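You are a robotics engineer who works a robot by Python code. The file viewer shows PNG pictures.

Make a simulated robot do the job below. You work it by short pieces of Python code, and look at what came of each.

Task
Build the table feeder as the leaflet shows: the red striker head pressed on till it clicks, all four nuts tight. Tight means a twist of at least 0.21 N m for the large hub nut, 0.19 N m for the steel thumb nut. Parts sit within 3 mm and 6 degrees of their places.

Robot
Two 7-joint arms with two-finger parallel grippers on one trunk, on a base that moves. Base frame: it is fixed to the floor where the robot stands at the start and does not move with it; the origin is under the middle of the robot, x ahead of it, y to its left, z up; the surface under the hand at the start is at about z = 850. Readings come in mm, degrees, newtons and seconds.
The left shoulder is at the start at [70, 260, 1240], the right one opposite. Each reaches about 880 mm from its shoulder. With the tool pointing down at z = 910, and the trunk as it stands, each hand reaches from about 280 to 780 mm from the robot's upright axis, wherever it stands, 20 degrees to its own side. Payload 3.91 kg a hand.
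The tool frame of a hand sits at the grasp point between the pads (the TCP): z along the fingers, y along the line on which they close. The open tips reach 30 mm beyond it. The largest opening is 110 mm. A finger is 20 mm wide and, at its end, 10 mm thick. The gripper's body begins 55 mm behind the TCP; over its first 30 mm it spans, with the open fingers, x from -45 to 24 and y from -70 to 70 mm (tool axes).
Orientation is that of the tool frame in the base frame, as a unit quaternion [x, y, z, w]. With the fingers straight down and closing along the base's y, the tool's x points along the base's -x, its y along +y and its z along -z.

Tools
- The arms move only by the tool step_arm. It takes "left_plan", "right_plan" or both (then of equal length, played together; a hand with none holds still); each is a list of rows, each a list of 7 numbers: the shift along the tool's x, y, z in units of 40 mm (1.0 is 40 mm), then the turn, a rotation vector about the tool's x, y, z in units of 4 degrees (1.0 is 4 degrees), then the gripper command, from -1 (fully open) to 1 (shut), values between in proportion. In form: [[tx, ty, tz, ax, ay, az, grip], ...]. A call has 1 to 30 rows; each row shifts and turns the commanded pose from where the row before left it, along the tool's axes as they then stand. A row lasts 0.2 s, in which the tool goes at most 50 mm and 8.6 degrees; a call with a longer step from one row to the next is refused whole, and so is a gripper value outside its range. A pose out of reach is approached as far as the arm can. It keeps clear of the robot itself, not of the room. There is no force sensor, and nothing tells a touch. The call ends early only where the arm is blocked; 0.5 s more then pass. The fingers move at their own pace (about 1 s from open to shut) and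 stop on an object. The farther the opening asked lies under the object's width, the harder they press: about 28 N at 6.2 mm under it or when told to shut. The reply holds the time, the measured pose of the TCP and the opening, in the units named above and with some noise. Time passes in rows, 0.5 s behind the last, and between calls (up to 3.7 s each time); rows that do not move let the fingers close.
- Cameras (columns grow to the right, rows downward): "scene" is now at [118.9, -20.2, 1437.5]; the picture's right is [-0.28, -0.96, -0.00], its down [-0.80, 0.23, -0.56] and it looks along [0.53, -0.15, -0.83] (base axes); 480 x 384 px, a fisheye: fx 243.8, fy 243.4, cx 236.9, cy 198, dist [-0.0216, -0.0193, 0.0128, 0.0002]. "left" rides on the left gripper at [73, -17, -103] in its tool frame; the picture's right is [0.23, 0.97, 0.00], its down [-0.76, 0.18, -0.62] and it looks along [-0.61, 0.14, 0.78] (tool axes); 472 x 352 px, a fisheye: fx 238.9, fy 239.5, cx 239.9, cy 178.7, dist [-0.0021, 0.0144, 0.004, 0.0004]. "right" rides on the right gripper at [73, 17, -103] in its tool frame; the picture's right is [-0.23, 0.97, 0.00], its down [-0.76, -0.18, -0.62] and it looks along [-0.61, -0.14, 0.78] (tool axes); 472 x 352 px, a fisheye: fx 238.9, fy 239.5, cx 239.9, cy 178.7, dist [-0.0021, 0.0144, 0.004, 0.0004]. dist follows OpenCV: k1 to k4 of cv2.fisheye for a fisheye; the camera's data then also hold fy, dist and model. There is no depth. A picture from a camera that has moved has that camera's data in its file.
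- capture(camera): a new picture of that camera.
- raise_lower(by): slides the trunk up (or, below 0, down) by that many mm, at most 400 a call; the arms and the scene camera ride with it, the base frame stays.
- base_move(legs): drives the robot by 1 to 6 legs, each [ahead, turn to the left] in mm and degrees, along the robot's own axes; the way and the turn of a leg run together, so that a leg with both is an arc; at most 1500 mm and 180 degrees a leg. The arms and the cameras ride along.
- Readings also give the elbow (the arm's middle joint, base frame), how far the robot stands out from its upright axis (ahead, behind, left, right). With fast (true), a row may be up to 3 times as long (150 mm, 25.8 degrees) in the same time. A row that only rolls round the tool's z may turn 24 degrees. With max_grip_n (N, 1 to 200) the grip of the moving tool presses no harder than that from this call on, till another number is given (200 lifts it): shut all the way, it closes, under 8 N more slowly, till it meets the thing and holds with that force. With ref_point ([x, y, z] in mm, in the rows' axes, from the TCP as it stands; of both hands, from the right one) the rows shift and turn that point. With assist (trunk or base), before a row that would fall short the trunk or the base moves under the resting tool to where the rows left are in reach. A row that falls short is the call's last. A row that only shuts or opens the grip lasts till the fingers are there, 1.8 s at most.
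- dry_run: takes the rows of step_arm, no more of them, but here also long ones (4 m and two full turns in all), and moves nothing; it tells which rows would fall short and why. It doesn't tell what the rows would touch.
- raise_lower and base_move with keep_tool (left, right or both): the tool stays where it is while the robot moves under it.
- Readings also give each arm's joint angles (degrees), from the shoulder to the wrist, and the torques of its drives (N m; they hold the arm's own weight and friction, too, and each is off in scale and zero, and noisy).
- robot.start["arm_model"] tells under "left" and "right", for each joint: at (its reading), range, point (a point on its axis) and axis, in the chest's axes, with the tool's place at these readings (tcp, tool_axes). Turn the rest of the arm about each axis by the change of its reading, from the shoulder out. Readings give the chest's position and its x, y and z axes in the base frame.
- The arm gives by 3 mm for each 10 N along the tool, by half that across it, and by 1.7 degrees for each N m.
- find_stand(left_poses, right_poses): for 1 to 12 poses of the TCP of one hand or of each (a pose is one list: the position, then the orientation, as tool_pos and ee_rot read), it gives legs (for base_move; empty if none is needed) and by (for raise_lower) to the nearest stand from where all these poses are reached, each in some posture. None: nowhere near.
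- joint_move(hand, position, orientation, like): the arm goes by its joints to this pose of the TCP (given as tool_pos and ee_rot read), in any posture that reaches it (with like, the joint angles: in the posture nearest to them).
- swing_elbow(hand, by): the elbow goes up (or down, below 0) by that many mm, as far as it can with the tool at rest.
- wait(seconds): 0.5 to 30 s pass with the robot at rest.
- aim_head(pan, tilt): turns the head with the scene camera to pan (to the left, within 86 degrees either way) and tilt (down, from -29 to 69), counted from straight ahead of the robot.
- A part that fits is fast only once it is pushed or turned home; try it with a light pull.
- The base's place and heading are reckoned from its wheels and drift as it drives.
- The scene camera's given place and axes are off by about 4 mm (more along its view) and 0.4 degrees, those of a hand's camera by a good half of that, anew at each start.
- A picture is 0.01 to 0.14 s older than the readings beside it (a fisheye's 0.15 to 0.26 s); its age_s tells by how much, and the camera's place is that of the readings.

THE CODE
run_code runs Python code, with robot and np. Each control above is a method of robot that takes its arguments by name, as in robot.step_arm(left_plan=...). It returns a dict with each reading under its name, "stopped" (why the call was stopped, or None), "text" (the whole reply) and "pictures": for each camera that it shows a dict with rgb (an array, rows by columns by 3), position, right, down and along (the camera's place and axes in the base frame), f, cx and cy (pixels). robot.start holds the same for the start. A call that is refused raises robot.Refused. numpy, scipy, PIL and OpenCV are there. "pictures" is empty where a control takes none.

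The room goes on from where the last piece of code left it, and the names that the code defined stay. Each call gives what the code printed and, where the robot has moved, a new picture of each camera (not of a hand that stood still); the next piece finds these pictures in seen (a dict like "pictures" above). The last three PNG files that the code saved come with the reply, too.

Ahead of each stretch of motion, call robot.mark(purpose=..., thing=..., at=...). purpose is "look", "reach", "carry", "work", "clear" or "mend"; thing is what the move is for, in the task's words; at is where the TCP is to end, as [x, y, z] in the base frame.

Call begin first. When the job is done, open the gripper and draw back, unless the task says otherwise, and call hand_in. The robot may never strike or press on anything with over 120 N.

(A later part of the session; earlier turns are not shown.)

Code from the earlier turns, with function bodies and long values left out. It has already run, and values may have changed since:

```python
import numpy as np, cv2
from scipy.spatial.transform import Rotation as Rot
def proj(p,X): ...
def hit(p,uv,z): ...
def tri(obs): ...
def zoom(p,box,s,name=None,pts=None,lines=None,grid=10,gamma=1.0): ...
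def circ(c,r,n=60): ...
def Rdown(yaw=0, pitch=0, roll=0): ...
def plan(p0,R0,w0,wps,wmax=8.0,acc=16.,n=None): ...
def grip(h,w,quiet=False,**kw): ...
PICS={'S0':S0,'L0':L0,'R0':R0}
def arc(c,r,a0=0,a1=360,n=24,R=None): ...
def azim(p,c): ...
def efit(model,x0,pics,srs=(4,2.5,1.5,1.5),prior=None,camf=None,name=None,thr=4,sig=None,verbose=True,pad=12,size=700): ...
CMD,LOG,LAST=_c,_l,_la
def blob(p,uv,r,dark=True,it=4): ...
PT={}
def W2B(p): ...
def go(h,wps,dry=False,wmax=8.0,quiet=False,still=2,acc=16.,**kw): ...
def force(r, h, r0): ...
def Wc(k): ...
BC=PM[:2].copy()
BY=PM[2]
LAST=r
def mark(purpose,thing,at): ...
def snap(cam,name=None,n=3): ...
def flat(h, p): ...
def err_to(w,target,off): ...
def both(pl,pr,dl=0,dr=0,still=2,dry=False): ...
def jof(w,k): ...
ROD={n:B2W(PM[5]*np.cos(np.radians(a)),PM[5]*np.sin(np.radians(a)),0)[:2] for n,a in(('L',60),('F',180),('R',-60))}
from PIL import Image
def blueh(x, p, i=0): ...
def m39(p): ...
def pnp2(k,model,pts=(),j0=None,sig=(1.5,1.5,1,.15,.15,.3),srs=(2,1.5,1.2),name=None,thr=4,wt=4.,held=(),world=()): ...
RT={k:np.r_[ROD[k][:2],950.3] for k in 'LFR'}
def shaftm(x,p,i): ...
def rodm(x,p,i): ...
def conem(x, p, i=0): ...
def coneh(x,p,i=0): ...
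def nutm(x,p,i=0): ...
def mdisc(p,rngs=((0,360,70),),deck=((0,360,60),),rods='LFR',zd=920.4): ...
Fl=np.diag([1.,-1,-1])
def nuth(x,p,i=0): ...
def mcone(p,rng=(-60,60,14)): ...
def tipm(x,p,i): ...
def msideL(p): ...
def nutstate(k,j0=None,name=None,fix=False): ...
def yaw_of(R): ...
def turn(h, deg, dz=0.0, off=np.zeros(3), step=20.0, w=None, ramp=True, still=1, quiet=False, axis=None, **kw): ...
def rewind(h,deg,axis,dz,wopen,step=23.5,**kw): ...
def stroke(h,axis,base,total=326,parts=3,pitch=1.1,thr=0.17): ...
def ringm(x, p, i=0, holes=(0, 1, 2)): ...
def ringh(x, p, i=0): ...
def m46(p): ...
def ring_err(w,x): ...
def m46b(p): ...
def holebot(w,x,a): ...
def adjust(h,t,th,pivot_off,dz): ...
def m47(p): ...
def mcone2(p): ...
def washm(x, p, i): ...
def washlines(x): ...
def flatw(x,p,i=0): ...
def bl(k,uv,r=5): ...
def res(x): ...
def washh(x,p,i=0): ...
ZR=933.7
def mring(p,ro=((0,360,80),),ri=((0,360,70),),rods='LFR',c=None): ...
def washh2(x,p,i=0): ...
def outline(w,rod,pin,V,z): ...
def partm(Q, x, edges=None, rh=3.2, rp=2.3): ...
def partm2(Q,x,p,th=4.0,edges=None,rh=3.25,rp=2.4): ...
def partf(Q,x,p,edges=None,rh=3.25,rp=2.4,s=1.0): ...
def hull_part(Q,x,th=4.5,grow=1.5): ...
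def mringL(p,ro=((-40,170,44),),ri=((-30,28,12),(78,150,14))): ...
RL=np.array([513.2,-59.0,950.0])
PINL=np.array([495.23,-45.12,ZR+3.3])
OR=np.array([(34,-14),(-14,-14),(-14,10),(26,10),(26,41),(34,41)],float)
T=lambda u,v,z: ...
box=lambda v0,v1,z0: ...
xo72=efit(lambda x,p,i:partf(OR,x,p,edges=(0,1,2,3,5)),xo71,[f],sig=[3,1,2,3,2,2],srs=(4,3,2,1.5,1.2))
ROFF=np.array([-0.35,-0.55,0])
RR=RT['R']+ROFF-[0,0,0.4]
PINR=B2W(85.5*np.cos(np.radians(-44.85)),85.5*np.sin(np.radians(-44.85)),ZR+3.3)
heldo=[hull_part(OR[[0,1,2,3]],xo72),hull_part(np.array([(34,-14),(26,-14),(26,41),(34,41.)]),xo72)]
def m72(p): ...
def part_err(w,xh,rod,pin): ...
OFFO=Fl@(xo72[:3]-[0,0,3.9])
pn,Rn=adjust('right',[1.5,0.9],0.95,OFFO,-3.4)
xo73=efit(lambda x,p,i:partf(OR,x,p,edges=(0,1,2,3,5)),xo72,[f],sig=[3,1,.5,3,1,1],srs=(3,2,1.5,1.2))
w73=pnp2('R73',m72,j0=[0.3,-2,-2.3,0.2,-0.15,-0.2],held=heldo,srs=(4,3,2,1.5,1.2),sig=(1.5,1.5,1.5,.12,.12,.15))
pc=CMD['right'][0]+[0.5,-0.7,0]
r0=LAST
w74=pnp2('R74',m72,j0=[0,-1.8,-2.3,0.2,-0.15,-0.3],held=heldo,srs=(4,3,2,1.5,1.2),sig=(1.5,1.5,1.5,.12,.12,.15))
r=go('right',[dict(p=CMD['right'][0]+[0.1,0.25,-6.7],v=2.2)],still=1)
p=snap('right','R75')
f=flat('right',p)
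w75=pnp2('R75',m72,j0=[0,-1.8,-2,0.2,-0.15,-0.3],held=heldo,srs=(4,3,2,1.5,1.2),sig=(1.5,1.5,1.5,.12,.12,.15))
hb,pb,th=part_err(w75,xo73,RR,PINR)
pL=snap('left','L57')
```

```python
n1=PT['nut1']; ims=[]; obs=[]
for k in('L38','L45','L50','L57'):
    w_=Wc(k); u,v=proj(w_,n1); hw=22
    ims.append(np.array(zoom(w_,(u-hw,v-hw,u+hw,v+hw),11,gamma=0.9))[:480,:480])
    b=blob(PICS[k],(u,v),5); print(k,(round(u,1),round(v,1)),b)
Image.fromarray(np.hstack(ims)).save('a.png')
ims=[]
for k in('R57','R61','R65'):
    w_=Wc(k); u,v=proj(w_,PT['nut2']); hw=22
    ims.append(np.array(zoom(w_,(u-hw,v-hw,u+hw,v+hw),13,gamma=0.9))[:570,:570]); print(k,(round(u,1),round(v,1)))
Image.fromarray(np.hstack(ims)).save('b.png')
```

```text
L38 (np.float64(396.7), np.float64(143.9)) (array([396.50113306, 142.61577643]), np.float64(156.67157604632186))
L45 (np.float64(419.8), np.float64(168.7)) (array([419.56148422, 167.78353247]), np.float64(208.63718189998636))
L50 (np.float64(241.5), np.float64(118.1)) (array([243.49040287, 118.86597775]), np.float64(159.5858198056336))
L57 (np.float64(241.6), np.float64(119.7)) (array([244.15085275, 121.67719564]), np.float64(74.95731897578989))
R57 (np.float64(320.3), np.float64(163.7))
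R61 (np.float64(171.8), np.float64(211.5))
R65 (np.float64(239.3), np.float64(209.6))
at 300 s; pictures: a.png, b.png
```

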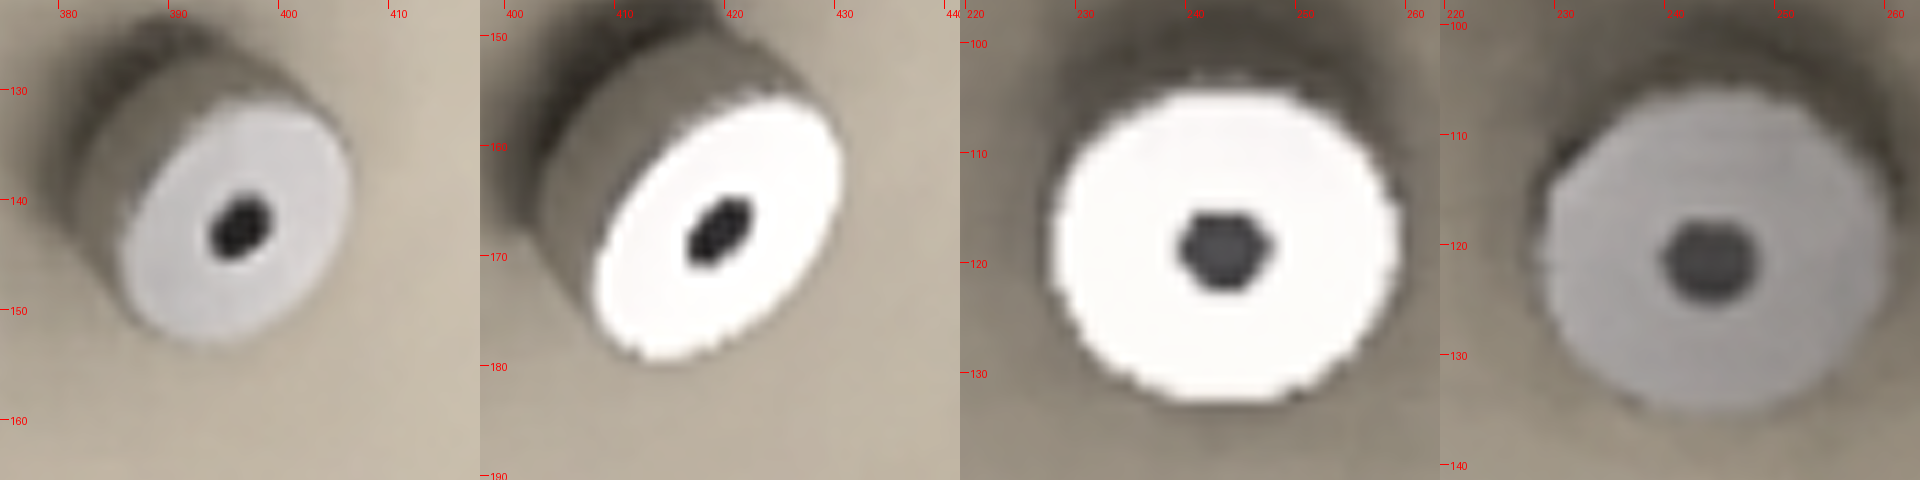

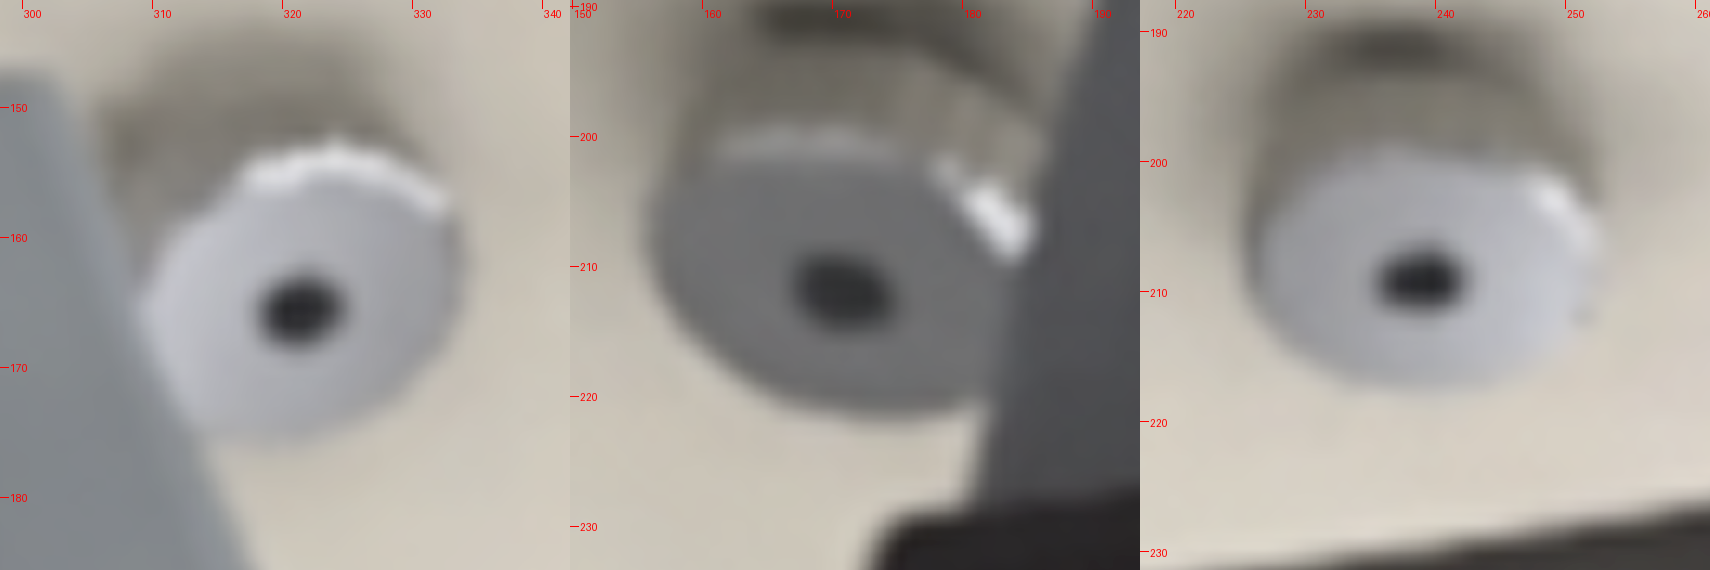

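```python
def tnut(x,p,i=0,bot=True):
    c=np.array(x[:3]); az=azim(p,c); E=[arc(c,x[3],az+85,az+275,20),arc(c,x[4],0,360,12)]
    if bot: E.append(arc(c-[0,0,x[5]],x[3],az-45,az+45,8))
    return E
ws=[Wc(k) for k in('L38','L45','L50','L57')]
for w_,k in zip(ws,('L38','L45','L50','L57')): print(k,(PICS[k]['read'][0]-PICS[k]['cmd'][0]).round(1))
print(tri([(ws[0],(396.5,142.6)),(ws[1],(419.56,167.8)),(ws[2],(243.5,118.9)),(ws[3],(244.15,121.7))]))
xt=efit(lambda x,p,i:tnut(x,p,i,bot=i<2),[661,-14,863.5,11.7,2.9,9.5],ws,sig=[3,3,3,1,.5,2],srs=(3,2,1.5,1.2),name='a.png',size=450)
ws2=[Wc(k) for k in('R57','R61','R65')]
print(tri([(ws2[0],(321.4,165.8)),(ws2[1],(170.9,212)),(ws2[2],(238.7,209.2))]))
xt1=efit(lambda x,p,i:tnut(x,p,i,bot=False),np.r_[xt[:2],xt[2:]],[ws[3]],sig=[3,3,.02,1,.5,2],srs=(3,2,1.5,1.2))
```

```text
L38 [ 0.1  0.7 -0.7]
L45 [ 0.4  2.5 -0.7]
L50 [-0.1  1.  -2. ]
L57 [-0.2  0.8 -2.3]
(array([663.86803369, -15.28302914, 863.82132943]), [array([0.6, 0.1]), array([ 0.9, -0.2]), array([-0.1, -1.4]), array([-0.6, -0.9])])
fit [663.2  -15.27 862.95  11.62   2.97   9.19] sd [0.16 0.18 0.22 0.11 0.09 0.26] n [40, 40, 11, 11] mad 0.20
(array([ 505.4491297 , -371.73163943,  862.84175779]), [array([-0.8, -1. ]), array([-0.3,  0.1]), array([-0.5,  0.9])])
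fit [664.78 -15.91 862.95  11.7    3.18   9.19] sd [0.1  0.13 0.03 0.13 0.1  2.67] n [32] mad 0.10
at 300 s; pictures: a.png
```

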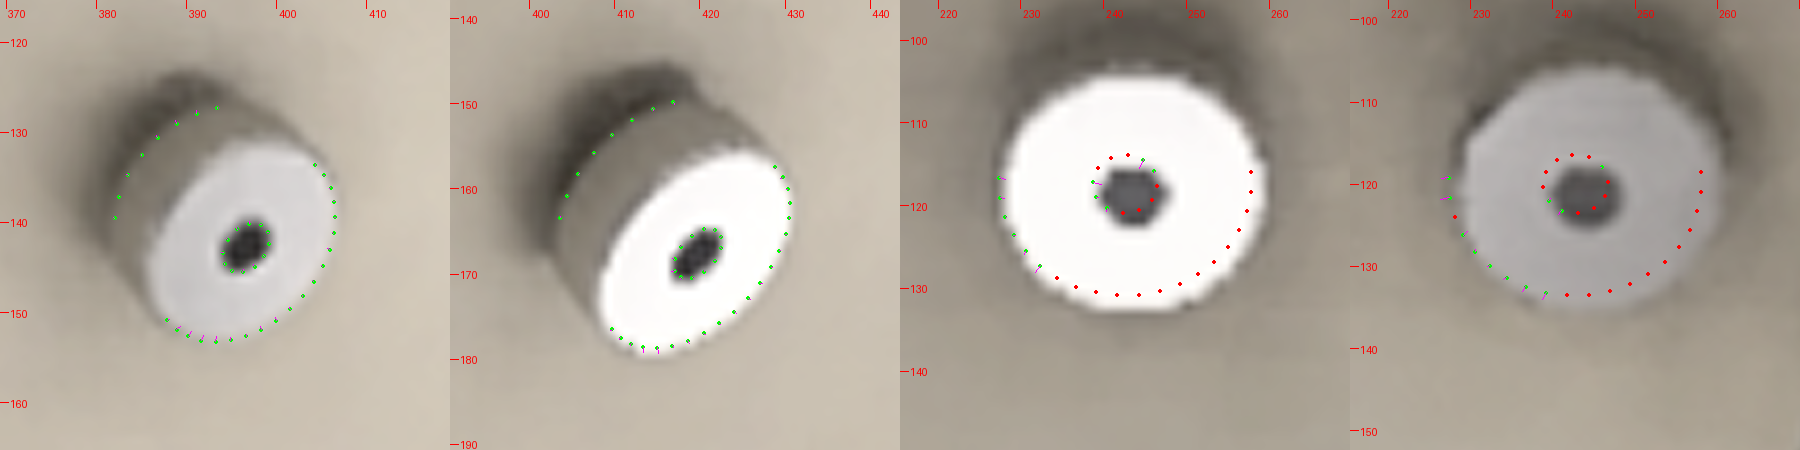

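```python
xt1=efit(lambda x,p,i:tnut(x,p,i,bot=False),np.r_[664.5,-15.5,864.7,xt[3:]],[ws[3]],sig=[3,3,.02,1,.5,2],srs=(3,2,1.5,1.2))
n1g=np.r_[xt1[:2],883.8]
mark('clear','orange part',CMD['right'][0]+[0,0,35])
r=grip('right',15,quiet=True,max_grip_n=200)
p0=CMD['right'][0]; n2p=np.array([504.8,-371.8,922.])
pr=plan(*CMD['right'],[dict(p=p0+[0,0,34],v=14,b=4),dict(p=p0+(n2p-p0)*[.62,.62,0]+[0,0,34],R=Rdown(BY+185),w=34,v=36,b=22),dict(p=n2p,R=Rdown(BY+235),w=40,v=30)])
pl=plan(*CMD['left'],[dict(p=n1g+[0,0,12],w=36,v=12,b=2),dict(p=n1g,v=4)])
for a_ in pr: print(W2B(a_[0]).round(0),round(a_[0][2]-30),round(yaw_of(a_[1])),end=' | ')
d=both(pl,pr,dl=len(pr)-len(pl),dry=True)
if 'every row' in d['text']:
    mark('reach','thumb nuts',n1g)
    r=both(pl,pr,dl=len(pr)-len(pl),still=0)
    r=grip('left',0,max_grip_n=200)
    p=snap('right','R76'); pL=snap('left','L58'); s=snap('scene','S18')
    zoom(s,(140,160,250,260),8,'b.png'); zoom(pL,(200,110,290,190),10,'a.png')
```

```text
fit [664.41 -15.19 864.7   11.57   3.14   9.19] sd [0.1  0.13 0.03 0.12 0.1  2.67] n [32] mad 0.09
[ 48. -23.] 939 121 | [ 48. -23.] 953 121 | [ 49. -25.] 963 122 | [ 52. -35.] 963 126 | [ 56. -49.] 963 134 | [ 61. -65.] 963 142 | [ 66. -81.] 963 150 | [ 71. -97.] 963 158 | [  76. -113.] 963 166 | [  81. -129.] 963 174 | [  86. -145.] 962 181 | [  91. -159.] 956 189 | [  95. -172.] 946 197 | [  99. -184.] 934 205 | [ 103. -197.] 923 213 | [ 107. -209.] 912 221 | [ 110. -221.] 901 228 | [ 113. -228.] 895 233 | [ 114. -231.] 892 235 | 19 rows: every row is in reach
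t 305.1 stopped None chest [9.7, -1.2, 1240.0]
left [663.44442816 -13.80286481 880.9       ] err [-1.   1.4 -2.9] [-0.12  0.39 -0.07] yaw 295.9 w 36.0 
   q [90.2, 6.1, -118.1, 55.7, -66.4, 16.0, 78.2] tq [22.43, 0.06, 5.1, -1.33, 0.01, -0.04, -0.1] elb [512.9, 154.0, 1230.1]
right [ 505.3374427  -372.40921048  920.3       ] err [ 0.5 -0.6 -1.7] [ 0.15 -0.07  0.09] yaw 235.1 w 39.2 
   q [101.1, 23.9, -124.3, 88.3, -60.4, 10.9, -80.3] tq [23.44, 0.09, 7.74, -2.94, -0.16, -0.04, 0.43] elb [323.5, -485.1, 1291.8]
t 305.8 stopped None chest [9.7, -0.9, 1239.7]
left [663.64423445 -13.70247833 880.6       ] err [-0.8  1.5 -3.2] [-0.12  0.39 -0.07] yaw 295.9 w 23.4 
   q [90.2, 6.0, -118.2, 55.5, -66.4, 16.1, 78.2] tq [22.21, -1.01, 5.27, -1.38, -0.05, 0.0, -0.08] elb [512.9, 154.0, 1230.1]
R76 cam-cmd [ 0.81 -0.8  -3.72] [ 0.02 -0.   -0.08]
L58 cam-cmd [-1.98  0.43 -2.29] [-0.11  0.41 -0.17]
at 306 s; pictures: scene, right, left, b.png, a.png
```

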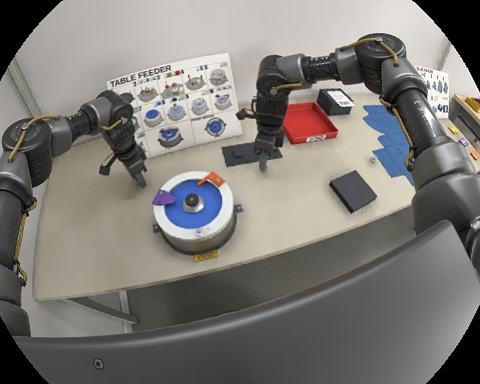

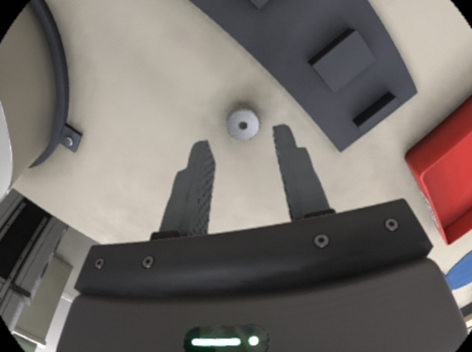

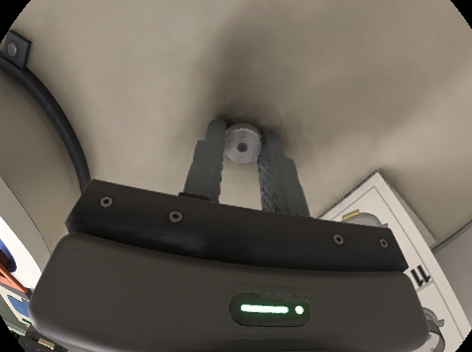

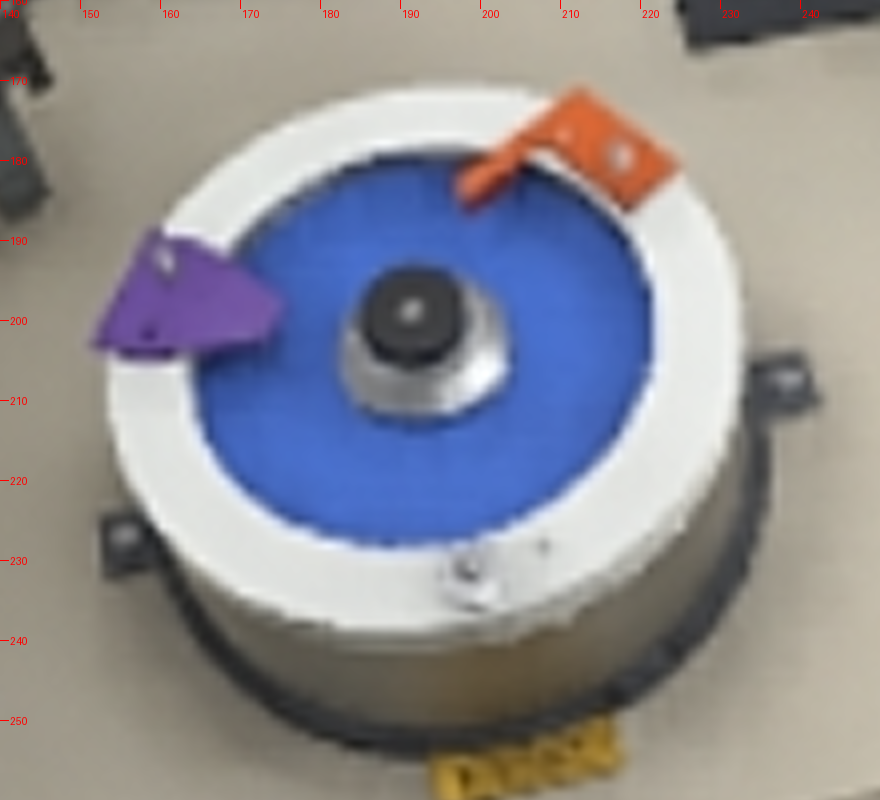

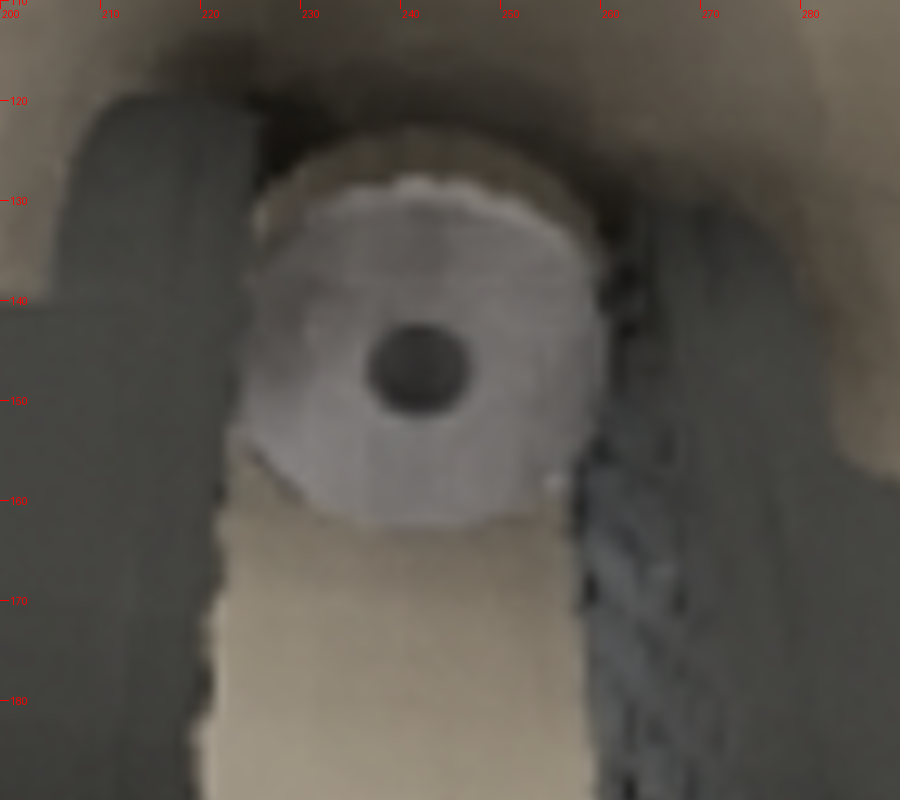

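```python
def tnuth(x,p,i=0):
    Rr=Rot.from_euler('xy',x[3:5],degrees=True).as_matrix(); c=np.array(x[:3]); cb=c+Rr@[0,0,-x[7]]
    return [arc(c,x[5],140,220,12,R=Rr),arc(c,x[6],0,360,14,R=Rr),arc(cb,x[5],-40,40,10,R=Rr)]
f=flat('left',PICS['L58']); xt58=efit(tnuth,[0,0.03,-18.1,0,0,11.6,3.1,9.2],[f],sig=[3,.08,.5,.2,.2,.3,.3,1],srs=(4,3,2,1.5,1.2),thr=3,name='a.png')
w76=Wc('R76'); h0=hit(w76,(243,125.5),864.8)
xt2=efit(lambda x,p,i:tnut(x,p,i,bot=False),np.r_[h0,11.6,3.1,9.2],[w76],sig=[3,3,.02,1,.5,2],srs=(3,2,1.5,1.2))
n2g=np.r_[xt2[:2],884.0]
HN=13.4; OFFT=Fl@(xt58[:3]-[0,0,HN]); Rt0=Rdown(BY+340)
hovt=RL+[0,0,6]-Rt0@OFFT-np.array([-1.3,0.5,-1.3])
p0=CMD['left'][0]
wl=[dict(p=p0+[0,0,22],v=12,b=5),dict(p=p0+(hovt-p0)*[.3,.3,0]+[0,0,112],R=Rdown(BY+312),v=38,b=28),dict(p=hovt+[0,0,8],R=Rt0,v=34,b=3),dict(p=hovt,v=6)]
pl=plan(*CMD['left'],wl,acc=13); pr=plan(*CMD['right'],[dict(p=n2g+[0,0,12],w=36,v=12,b=2),dict(p=n2g,v=4)])
for a_ in pl: print(W2B(a_[0]).round(0),round(a_[0][2]-32),end=' | ')
d=both(pl,pr,dr=len(pl)-len(pr),dry=True)
if 'every row' in d['text']:
    mark('carry','thumb nut',hovt+[0,0,-12])
    r=both(pl,pr,dr=len(pl)-len(pr),still=0)
    mark('reach','thumb nut',n2g)
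    r=grip('right',0,max_grip_n=200)
    p=snap('right','R77'); pL=snap('left','L59')
    f=flat('left',pL); xt59=efit(tnuth,xt58,[f],sig=[3,.3,.05,.2,.2,.05,.05,.05],srs=(3,2,1.5,1.2),thr=3)
    zoom(pL,(60,0,330,230),5,'b.png',gamma=0.9)
```

```text
fit [  0.35   0.05 -18.24  -0.01   0.    11.61   3.17   2.93] sd [0.34 0.09 0.56 0.27 0.27 0.15 0.08 0.52] n [36] mad 0.09
fit [ 505.79 -371.54  864.8    11.73    2.99    9.2 ] sd [0.15 0.13 0.03 0.13 0.14 2.67] n [28] mad 0.22
[178. 154.] 860 | [178. 154.] 872 | [172. 151.] 886 | [161. 144.] 911 | [147. 135.] 943 | [127. 123.] 962 | [103. 109.] 964 | [78. 94.] 965 | [60. 83.] 965 | [48. 76.] 965 | [45. 73.] 962 | [45. 73.] 957 | 12 rows: every row is in reach
t 308.5 stopped None chest [8.6, -0.4, 1240.2]
left [514.92996642 -58.19007756 987.1       ] err [ 0.1  1.5 -1.8] [-0.37  0.35 -0.17] yaw 339.8 w 23.4 
   q [104.8, 8.7, -110.7, 98.8, -69.3, 11.8, 159.0] tq [19.46, 0.63, 7.68, -1.22, 0.12, -0.03, -0.15] elb [504.5, 173.5, 1327.3]
right [ 507.63724507 -372.30476397  882.1       ] err [ 1.8 -0.8 -1.9] [ 0.07  0.15 -0.13] yaw 234.9 w 36.3 
   q [96.9, 22.8, -125.4, 85.0, -57.9, 9.1, -81.6] tq [23.97, -0.09, 7.73, -2.68, -0.18, -0.01, 0.37] elb [328.8, -477.8, 1266.5]
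t 309.3 stopped None chest [8.2, -0.5, 1240.2]
right [ 507.63782507 -372.60476341  881.9       ] err [ 1.8 -1.1 -2.1] [ 0.07  0.15 -0.13] yaw 234.9 w 21.8 
   q [96.9, 22.7, -125.4, 84.9, -57.8, 9.2, -81.6] tq [23.76, -0.12, 7.76, -2.85, -0.24, 0.0, 0.38] elb [328.8, -477.8, 1266.5]
R77 cam-cmd [ 0.99 -0.91 -3.31] [ 0.2   0.18 -0.09]
L59 cam-cmd [-1.63  0.25 -1.26] [-0.38  0.16 -0.25]
fit [  0.27   0.08 -18.24  -0.01   0.02  11.63   3.16   2.92] sd [0.08 0.09 0.07 0.26 0.26 0.05 0.05 0.07] n [36] mad 0.10
at 309 s; pictures: scene, right, left, a.png, b.png
```

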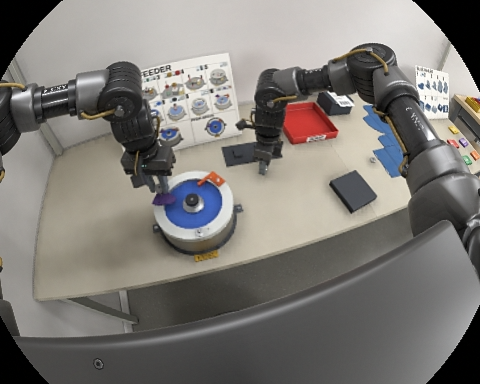

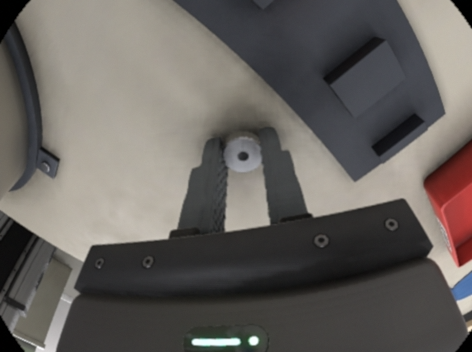

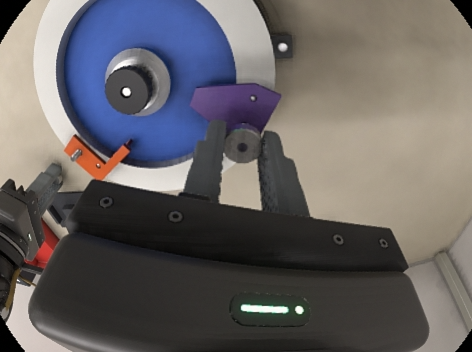

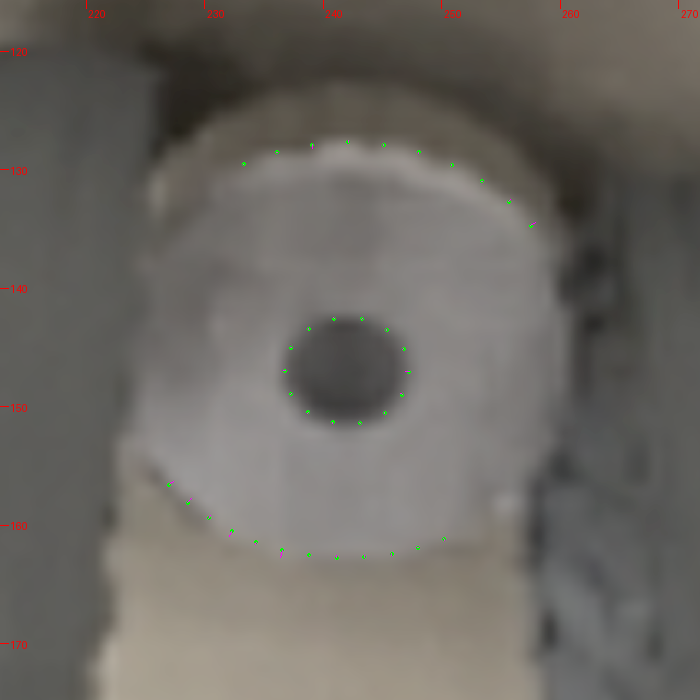

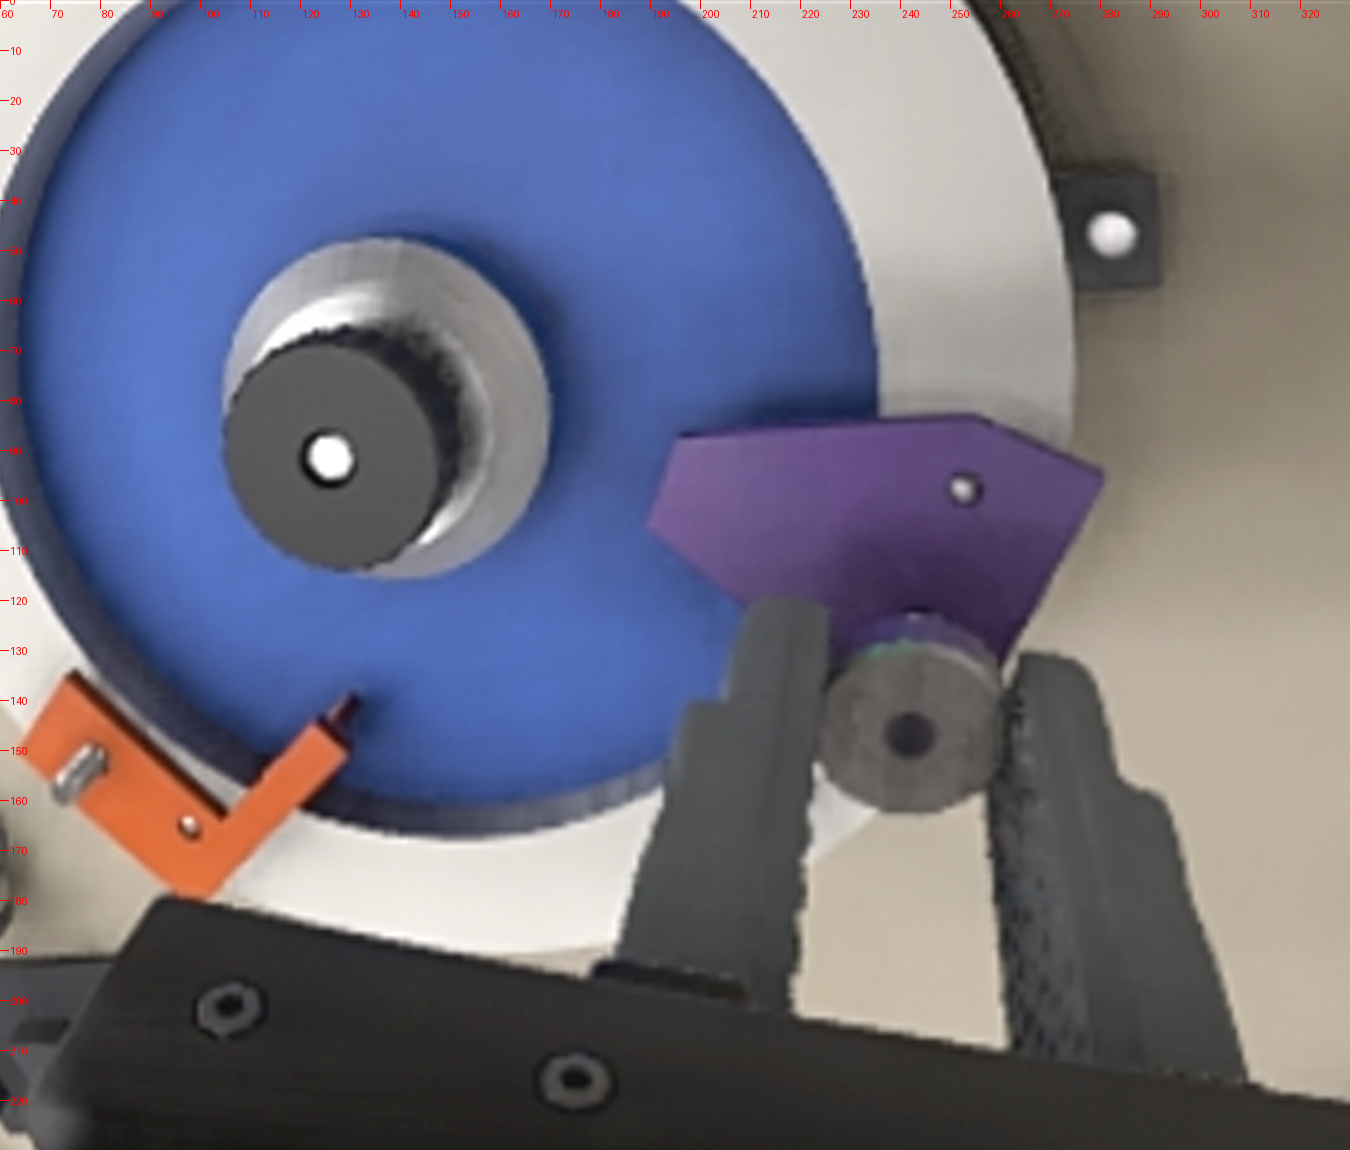

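```python
import inspect
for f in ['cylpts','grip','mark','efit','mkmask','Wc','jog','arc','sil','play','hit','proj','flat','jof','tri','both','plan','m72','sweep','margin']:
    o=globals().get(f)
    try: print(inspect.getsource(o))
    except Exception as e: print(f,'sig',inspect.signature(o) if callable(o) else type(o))
print(OFFT,xt59,RL,PINL,RR,PINR,RT,ROD,ROFF)
print(CMD)
from PIL import Image
im=Image.fromarray(np.clip(PICS['L59']['rgb'],0,255).astype(np.uint8)); im.resize((im.width*3,im.height*3),Image.BICUBIC).save('a.png')
```

```text
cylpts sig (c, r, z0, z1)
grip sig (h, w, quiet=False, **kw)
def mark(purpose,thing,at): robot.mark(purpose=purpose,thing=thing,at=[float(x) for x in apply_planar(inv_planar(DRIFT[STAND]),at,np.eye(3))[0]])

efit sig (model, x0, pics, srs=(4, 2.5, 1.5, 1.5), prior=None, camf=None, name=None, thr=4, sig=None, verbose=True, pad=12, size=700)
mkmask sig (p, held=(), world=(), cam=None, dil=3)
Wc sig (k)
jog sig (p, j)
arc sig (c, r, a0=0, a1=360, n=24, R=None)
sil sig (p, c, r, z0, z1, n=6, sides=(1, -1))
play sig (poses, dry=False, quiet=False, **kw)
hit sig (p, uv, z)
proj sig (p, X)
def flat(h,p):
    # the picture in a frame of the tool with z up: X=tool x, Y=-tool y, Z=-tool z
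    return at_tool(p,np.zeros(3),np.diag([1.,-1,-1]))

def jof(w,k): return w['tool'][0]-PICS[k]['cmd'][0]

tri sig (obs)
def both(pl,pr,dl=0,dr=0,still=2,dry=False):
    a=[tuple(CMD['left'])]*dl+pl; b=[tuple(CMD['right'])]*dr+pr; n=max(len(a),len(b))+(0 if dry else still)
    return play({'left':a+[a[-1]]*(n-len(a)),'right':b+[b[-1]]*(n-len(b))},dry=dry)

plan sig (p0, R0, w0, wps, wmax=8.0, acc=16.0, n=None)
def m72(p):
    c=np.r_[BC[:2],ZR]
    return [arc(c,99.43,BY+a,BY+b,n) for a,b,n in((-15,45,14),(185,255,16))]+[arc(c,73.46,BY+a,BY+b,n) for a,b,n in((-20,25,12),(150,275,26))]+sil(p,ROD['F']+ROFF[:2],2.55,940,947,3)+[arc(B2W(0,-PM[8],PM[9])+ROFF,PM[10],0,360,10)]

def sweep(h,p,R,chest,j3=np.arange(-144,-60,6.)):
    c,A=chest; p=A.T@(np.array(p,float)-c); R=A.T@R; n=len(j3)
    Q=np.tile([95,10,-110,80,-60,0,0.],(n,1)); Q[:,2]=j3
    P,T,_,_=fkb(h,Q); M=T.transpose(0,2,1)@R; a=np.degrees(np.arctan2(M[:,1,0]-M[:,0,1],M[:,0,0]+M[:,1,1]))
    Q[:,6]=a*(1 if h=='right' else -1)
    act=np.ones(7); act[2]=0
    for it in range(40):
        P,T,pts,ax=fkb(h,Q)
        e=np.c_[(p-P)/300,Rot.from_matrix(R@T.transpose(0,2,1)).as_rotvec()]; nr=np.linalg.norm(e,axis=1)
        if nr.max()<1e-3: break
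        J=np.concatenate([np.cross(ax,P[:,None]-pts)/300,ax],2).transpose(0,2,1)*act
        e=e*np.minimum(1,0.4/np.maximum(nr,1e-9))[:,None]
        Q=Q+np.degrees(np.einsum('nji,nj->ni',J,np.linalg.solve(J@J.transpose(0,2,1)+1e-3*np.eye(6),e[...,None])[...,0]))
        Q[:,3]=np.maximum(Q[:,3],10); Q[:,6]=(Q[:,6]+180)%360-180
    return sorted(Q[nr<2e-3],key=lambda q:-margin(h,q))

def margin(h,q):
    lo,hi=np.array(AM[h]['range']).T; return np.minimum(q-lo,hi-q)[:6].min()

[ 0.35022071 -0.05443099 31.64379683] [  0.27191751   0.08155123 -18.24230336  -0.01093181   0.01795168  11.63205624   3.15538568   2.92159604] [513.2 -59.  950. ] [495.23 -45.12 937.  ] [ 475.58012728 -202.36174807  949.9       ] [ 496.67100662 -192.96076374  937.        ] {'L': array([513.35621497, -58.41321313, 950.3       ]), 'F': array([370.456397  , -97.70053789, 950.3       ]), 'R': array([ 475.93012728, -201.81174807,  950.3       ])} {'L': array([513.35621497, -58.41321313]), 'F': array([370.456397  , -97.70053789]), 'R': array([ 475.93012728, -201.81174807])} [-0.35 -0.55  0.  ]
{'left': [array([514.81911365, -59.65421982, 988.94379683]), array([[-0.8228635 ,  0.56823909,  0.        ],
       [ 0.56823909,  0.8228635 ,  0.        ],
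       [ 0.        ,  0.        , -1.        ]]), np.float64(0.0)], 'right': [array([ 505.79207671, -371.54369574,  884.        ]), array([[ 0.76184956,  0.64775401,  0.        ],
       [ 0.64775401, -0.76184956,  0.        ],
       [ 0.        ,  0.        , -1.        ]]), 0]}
at 309 s; pictures: a.png
```

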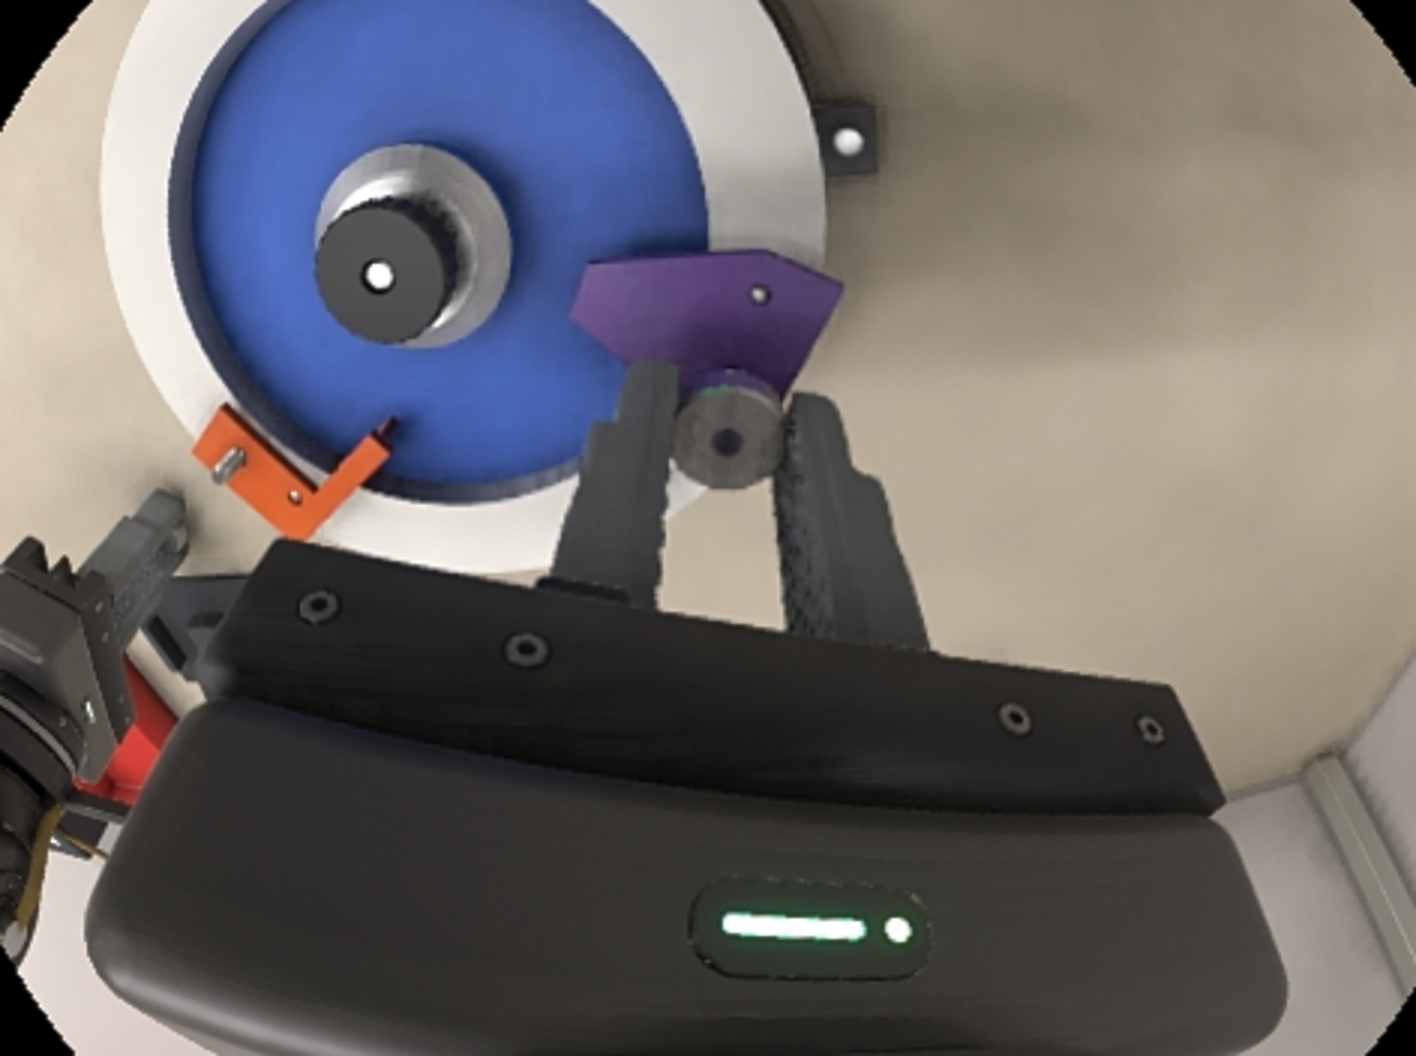

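```python
w=Wc('L59'); c=np.r_[BC[:2],ZR]
for a in range(0,360,15):
    print(a,[proj(w,c+r*np.array([np.cos(np.radians(BY+a)),np.sin(np.radians(BY+a)),0])).round(0)*3 for r in (99.43,73.46)])
print(proj(w,PINL),proj(w,PINR),proj(w,RR),proj(w,RL))
zoom(PICS['L59'],(215,80,275,170),12,'a.png')
zoom(PICS['L59'],(55,130,135,185),12,'b.png')
```

```text
0 [array([507., 561.]), array([480., 492.])]
15 [array([585., 543.]), array([540., 477.])]
30 [array([657., 510.]), array([597., 447.])]
45 [array([723., 453.]), array([645., 402.])]
60 [array([777., 378.]), array([681., 342.])]
75 [array([813., 285.]), array([702., 267.])]
90 [array([819., 177.]), array([702., 189.])]
105 [array([795.,  66.]), array([681., 105.])]
120 [array([735., -39.]), array([633.,  33.])]
135 [array([ 645., -123.]), array([570., -24.])]
150 [array([ 534., -171.]), array([489., -60.])]
165 [array([ 417., -180.]), array([405., -66.])]
180 [array([ 306., -153.]), array([327., -51.])]
195 [array([216., -96.]), array([261., -12.])]
210 [array([150., -18.]), array([210.,  45.])]
225 [array([111.,  69.]), array([177., 108.])]
240 [array([ 96., 162.]), array([162., 177.])]
255 [array([102., 249.]), array([165., 246.])]
270 [array([129., 330.]), array([183., 309.])]
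285 [array([168., 402.]), array([216., 366.])]
300 [array([222., 462.]), array([255., 414.])]
315 [array([285., 507.]), array([306., 450.])]
330 [array([354., 540.]), array([360., 477.])]
345 [array([429., 558.]), array([420., 492.])]
[251.18528605  92.97557986] [ 96.91823307 161.68069056] [ 70.14077918 155.36411757] [241.78053529 129.50497355]
at 309 s; pictures: a.png, b.png
```

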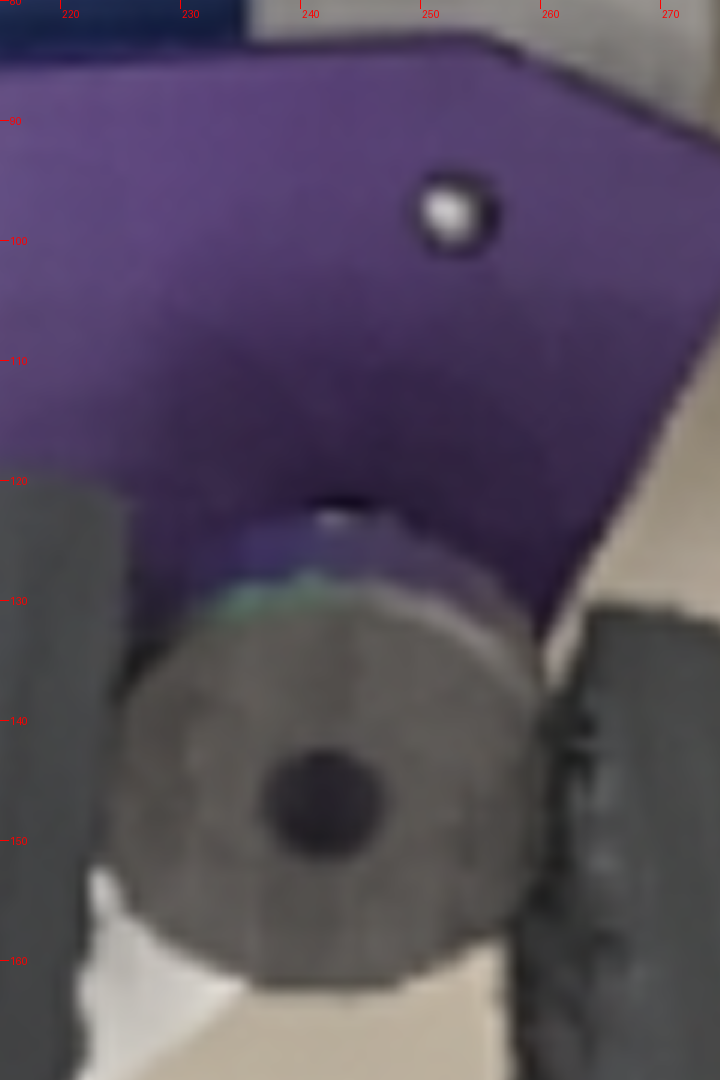

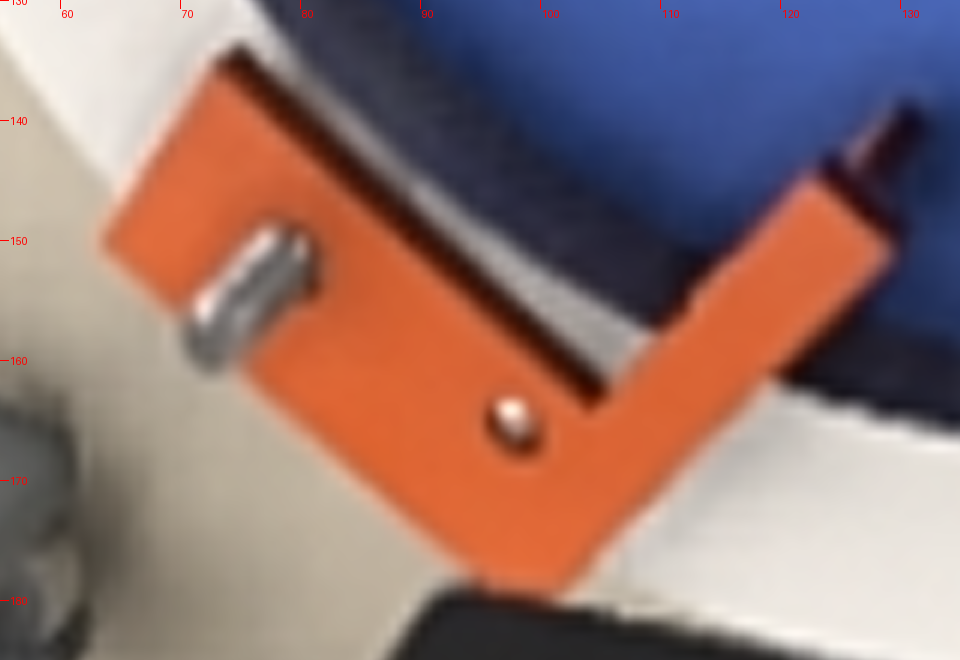

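```python
def mL2(p):
    c=np.r_[BC[:2],ZR]
    return [arc(c,99.43,BY+a,BY+b,n) for a,b,n in((-12,12,6),(85,108,8),(215,285,18))]+[arc(c,73.46,BY+a,BY+b,n) for a,b,n in((-14,22,10),(82,120,12),(205,288,22))]
w=pnp2('L59',mL2,pts=[(PINL,(252.5,97.6)),(PINR,(97.7,165.0))],j0=[2.5,-1,0],sig=(3,3,1,.15,.15,.3),srs=(4,2.5,1.5,1.2),name='a.png',wt=2.)
print(jof(w,'L59'),err_to(w,RL,OFFT)); print(proj(w,RR),proj(w,RL),proj(w,np.r_[RL[:2],937.6]))
wL59=w
```

```text
fit [-5.57  1.63 -1.   -0.1   0.17 -0.02] sd [0.45 0.28 0.39 0.14 0.21 0.25] n [66] mad 0.08
pt res [array([-0.4,  0.2]), array([0.6, 0. ])]
[-3.07306052  0.63204919 -0.99765865] [ 1.86851374 -0.07461215 -6.30322013]
[ 71.60935413 158.84270454] [242.70019476 134.32739326] [242.5691854 126.347001 ]
at 309 s; pictures: a.png
```

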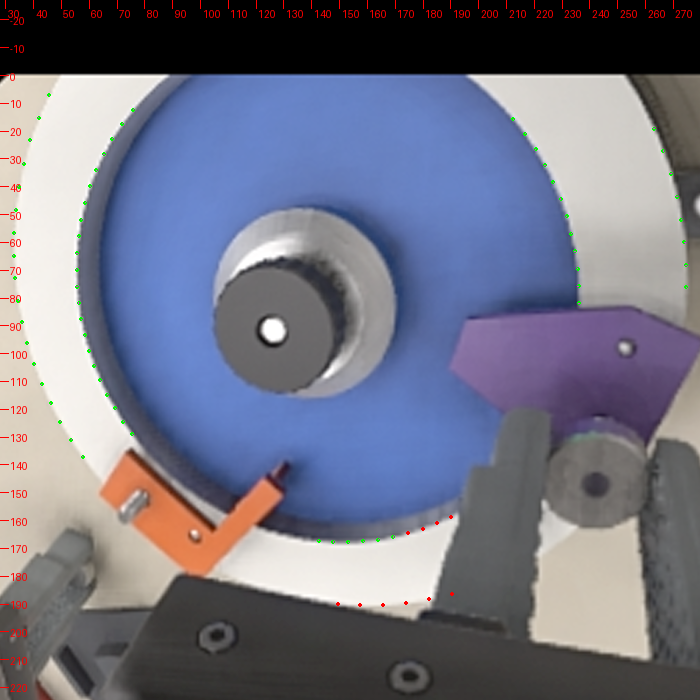

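```python
w=pnp2('L59',mL2,pts=[(PINL,(252.5,97.6)),(PINR,(97.7,165.0))],j0=[-3,.6,-1],sig=(3,3,1,.15,.15,.3),srs=(2,1.5,1.2),name='a.png',wt=2.)
print(jof(w,'L59'),err_to(w,RL,OFFT)); print(proj(w,RR),proj(w,RL),proj(w,np.r_[RL[:2],937.6]))
print(Wc('L59')['tool'][0]-PICS['L59']['cmd'][0], PICS['L59']['read'][0]-PICS['L59']['cmd'][0])
print(LAST['left_joint torques'],LAST['left_joint angles'])
wL59=w
```

```text
fit [-0.07  0.06 -0.04 -0.12  0.18 -0.01] sd [0.45 0.28 0.38 0.14 0.21 0.25] n [66] mad 0.07
pt res [array([-0.4,  0.2]), array([0.6, 0. ])]
[-3.06905349  0.65756283 -1.04455774] [ 1.87026622 -0.09207867 -6.25637343]
[ 71.58332001 158.8247822 ] [242.67982321 134.3708778 ] [242.55518449 126.38718359]
[0. 0. 0.] [ 0.01085296  1.46394892 -1.54379683]
[19.52, 0.24, 7.6, -1.5, 0.02, 0.11, -0.06] [104.8, 8.7, -110.6, 98.8, -69.3, 11.8, 158.9]
at 309 s; pictures: a.png
```

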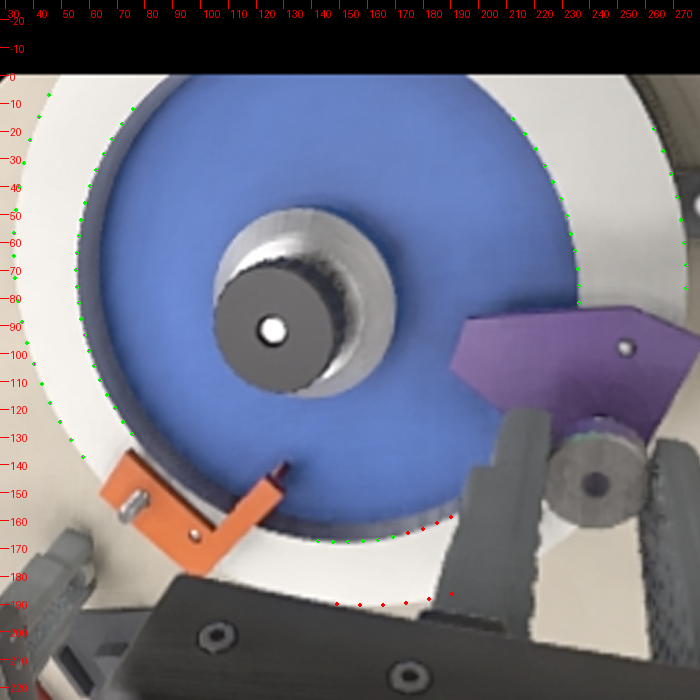

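```python
p,R,wd=CMD['left']; tgt=p+[1.75,0,-3.6]
mark('carry','thumb nut',tgt-[0,0,15])
r=go('left',dict(p=tgt,R=R,w=0,v=10),still=3); r0L=r
snap('left','L60')
w=pnp2('L60',mL2,pts=[],j0=[-3,.6,-1],sig=(3,3,1,.15,.15,.1),srs=(3,2,1.5,1.2),name='a.png',wt=2.)
print(jof(w,'L60'),err_to(w,RL,OFFT)); print(proj(w,PINL),proj(w,PINR))
zoom(PICS['L60'],(215,80,275,170),12,'b.png')
```

```text
t 310.2 stopped None chest [8.3, -0.5, 1240.2]
left [515.92899788 -57.68814515 984.2       ] err [-0.6  2.  -1.1] [-0.29  0.21 -0.28] yaw 339.7 w 23.4 
   q [104.4, 8.7, -110.9, 98.3, -69.1, 11.5, 158.4] tq [19.34, 0.17, 7.7, -0.72, 0.05, 0.05, -0.07] elb [507.8, 171.1, 1324.8]
L60 cam-cmd [-2.22  1.22 -0.8 ] [-0.3   0.25 -0.22]
fit [-0.06  0.34  0.04 -0.13  0.16 -0.  ] sd [0.39 0.2  0.38 0.14 0.2  0.13] n [66] mad 0.06
[-3.06005279  0.93681679 -0.96181392] [ 0.09863704 -0.36405995 -2.73893247]
[251.05237532  97.35986957] [ 95.26711569 165.88664895]
at 310 s; pictures: scene, left, a.png, b.png
```

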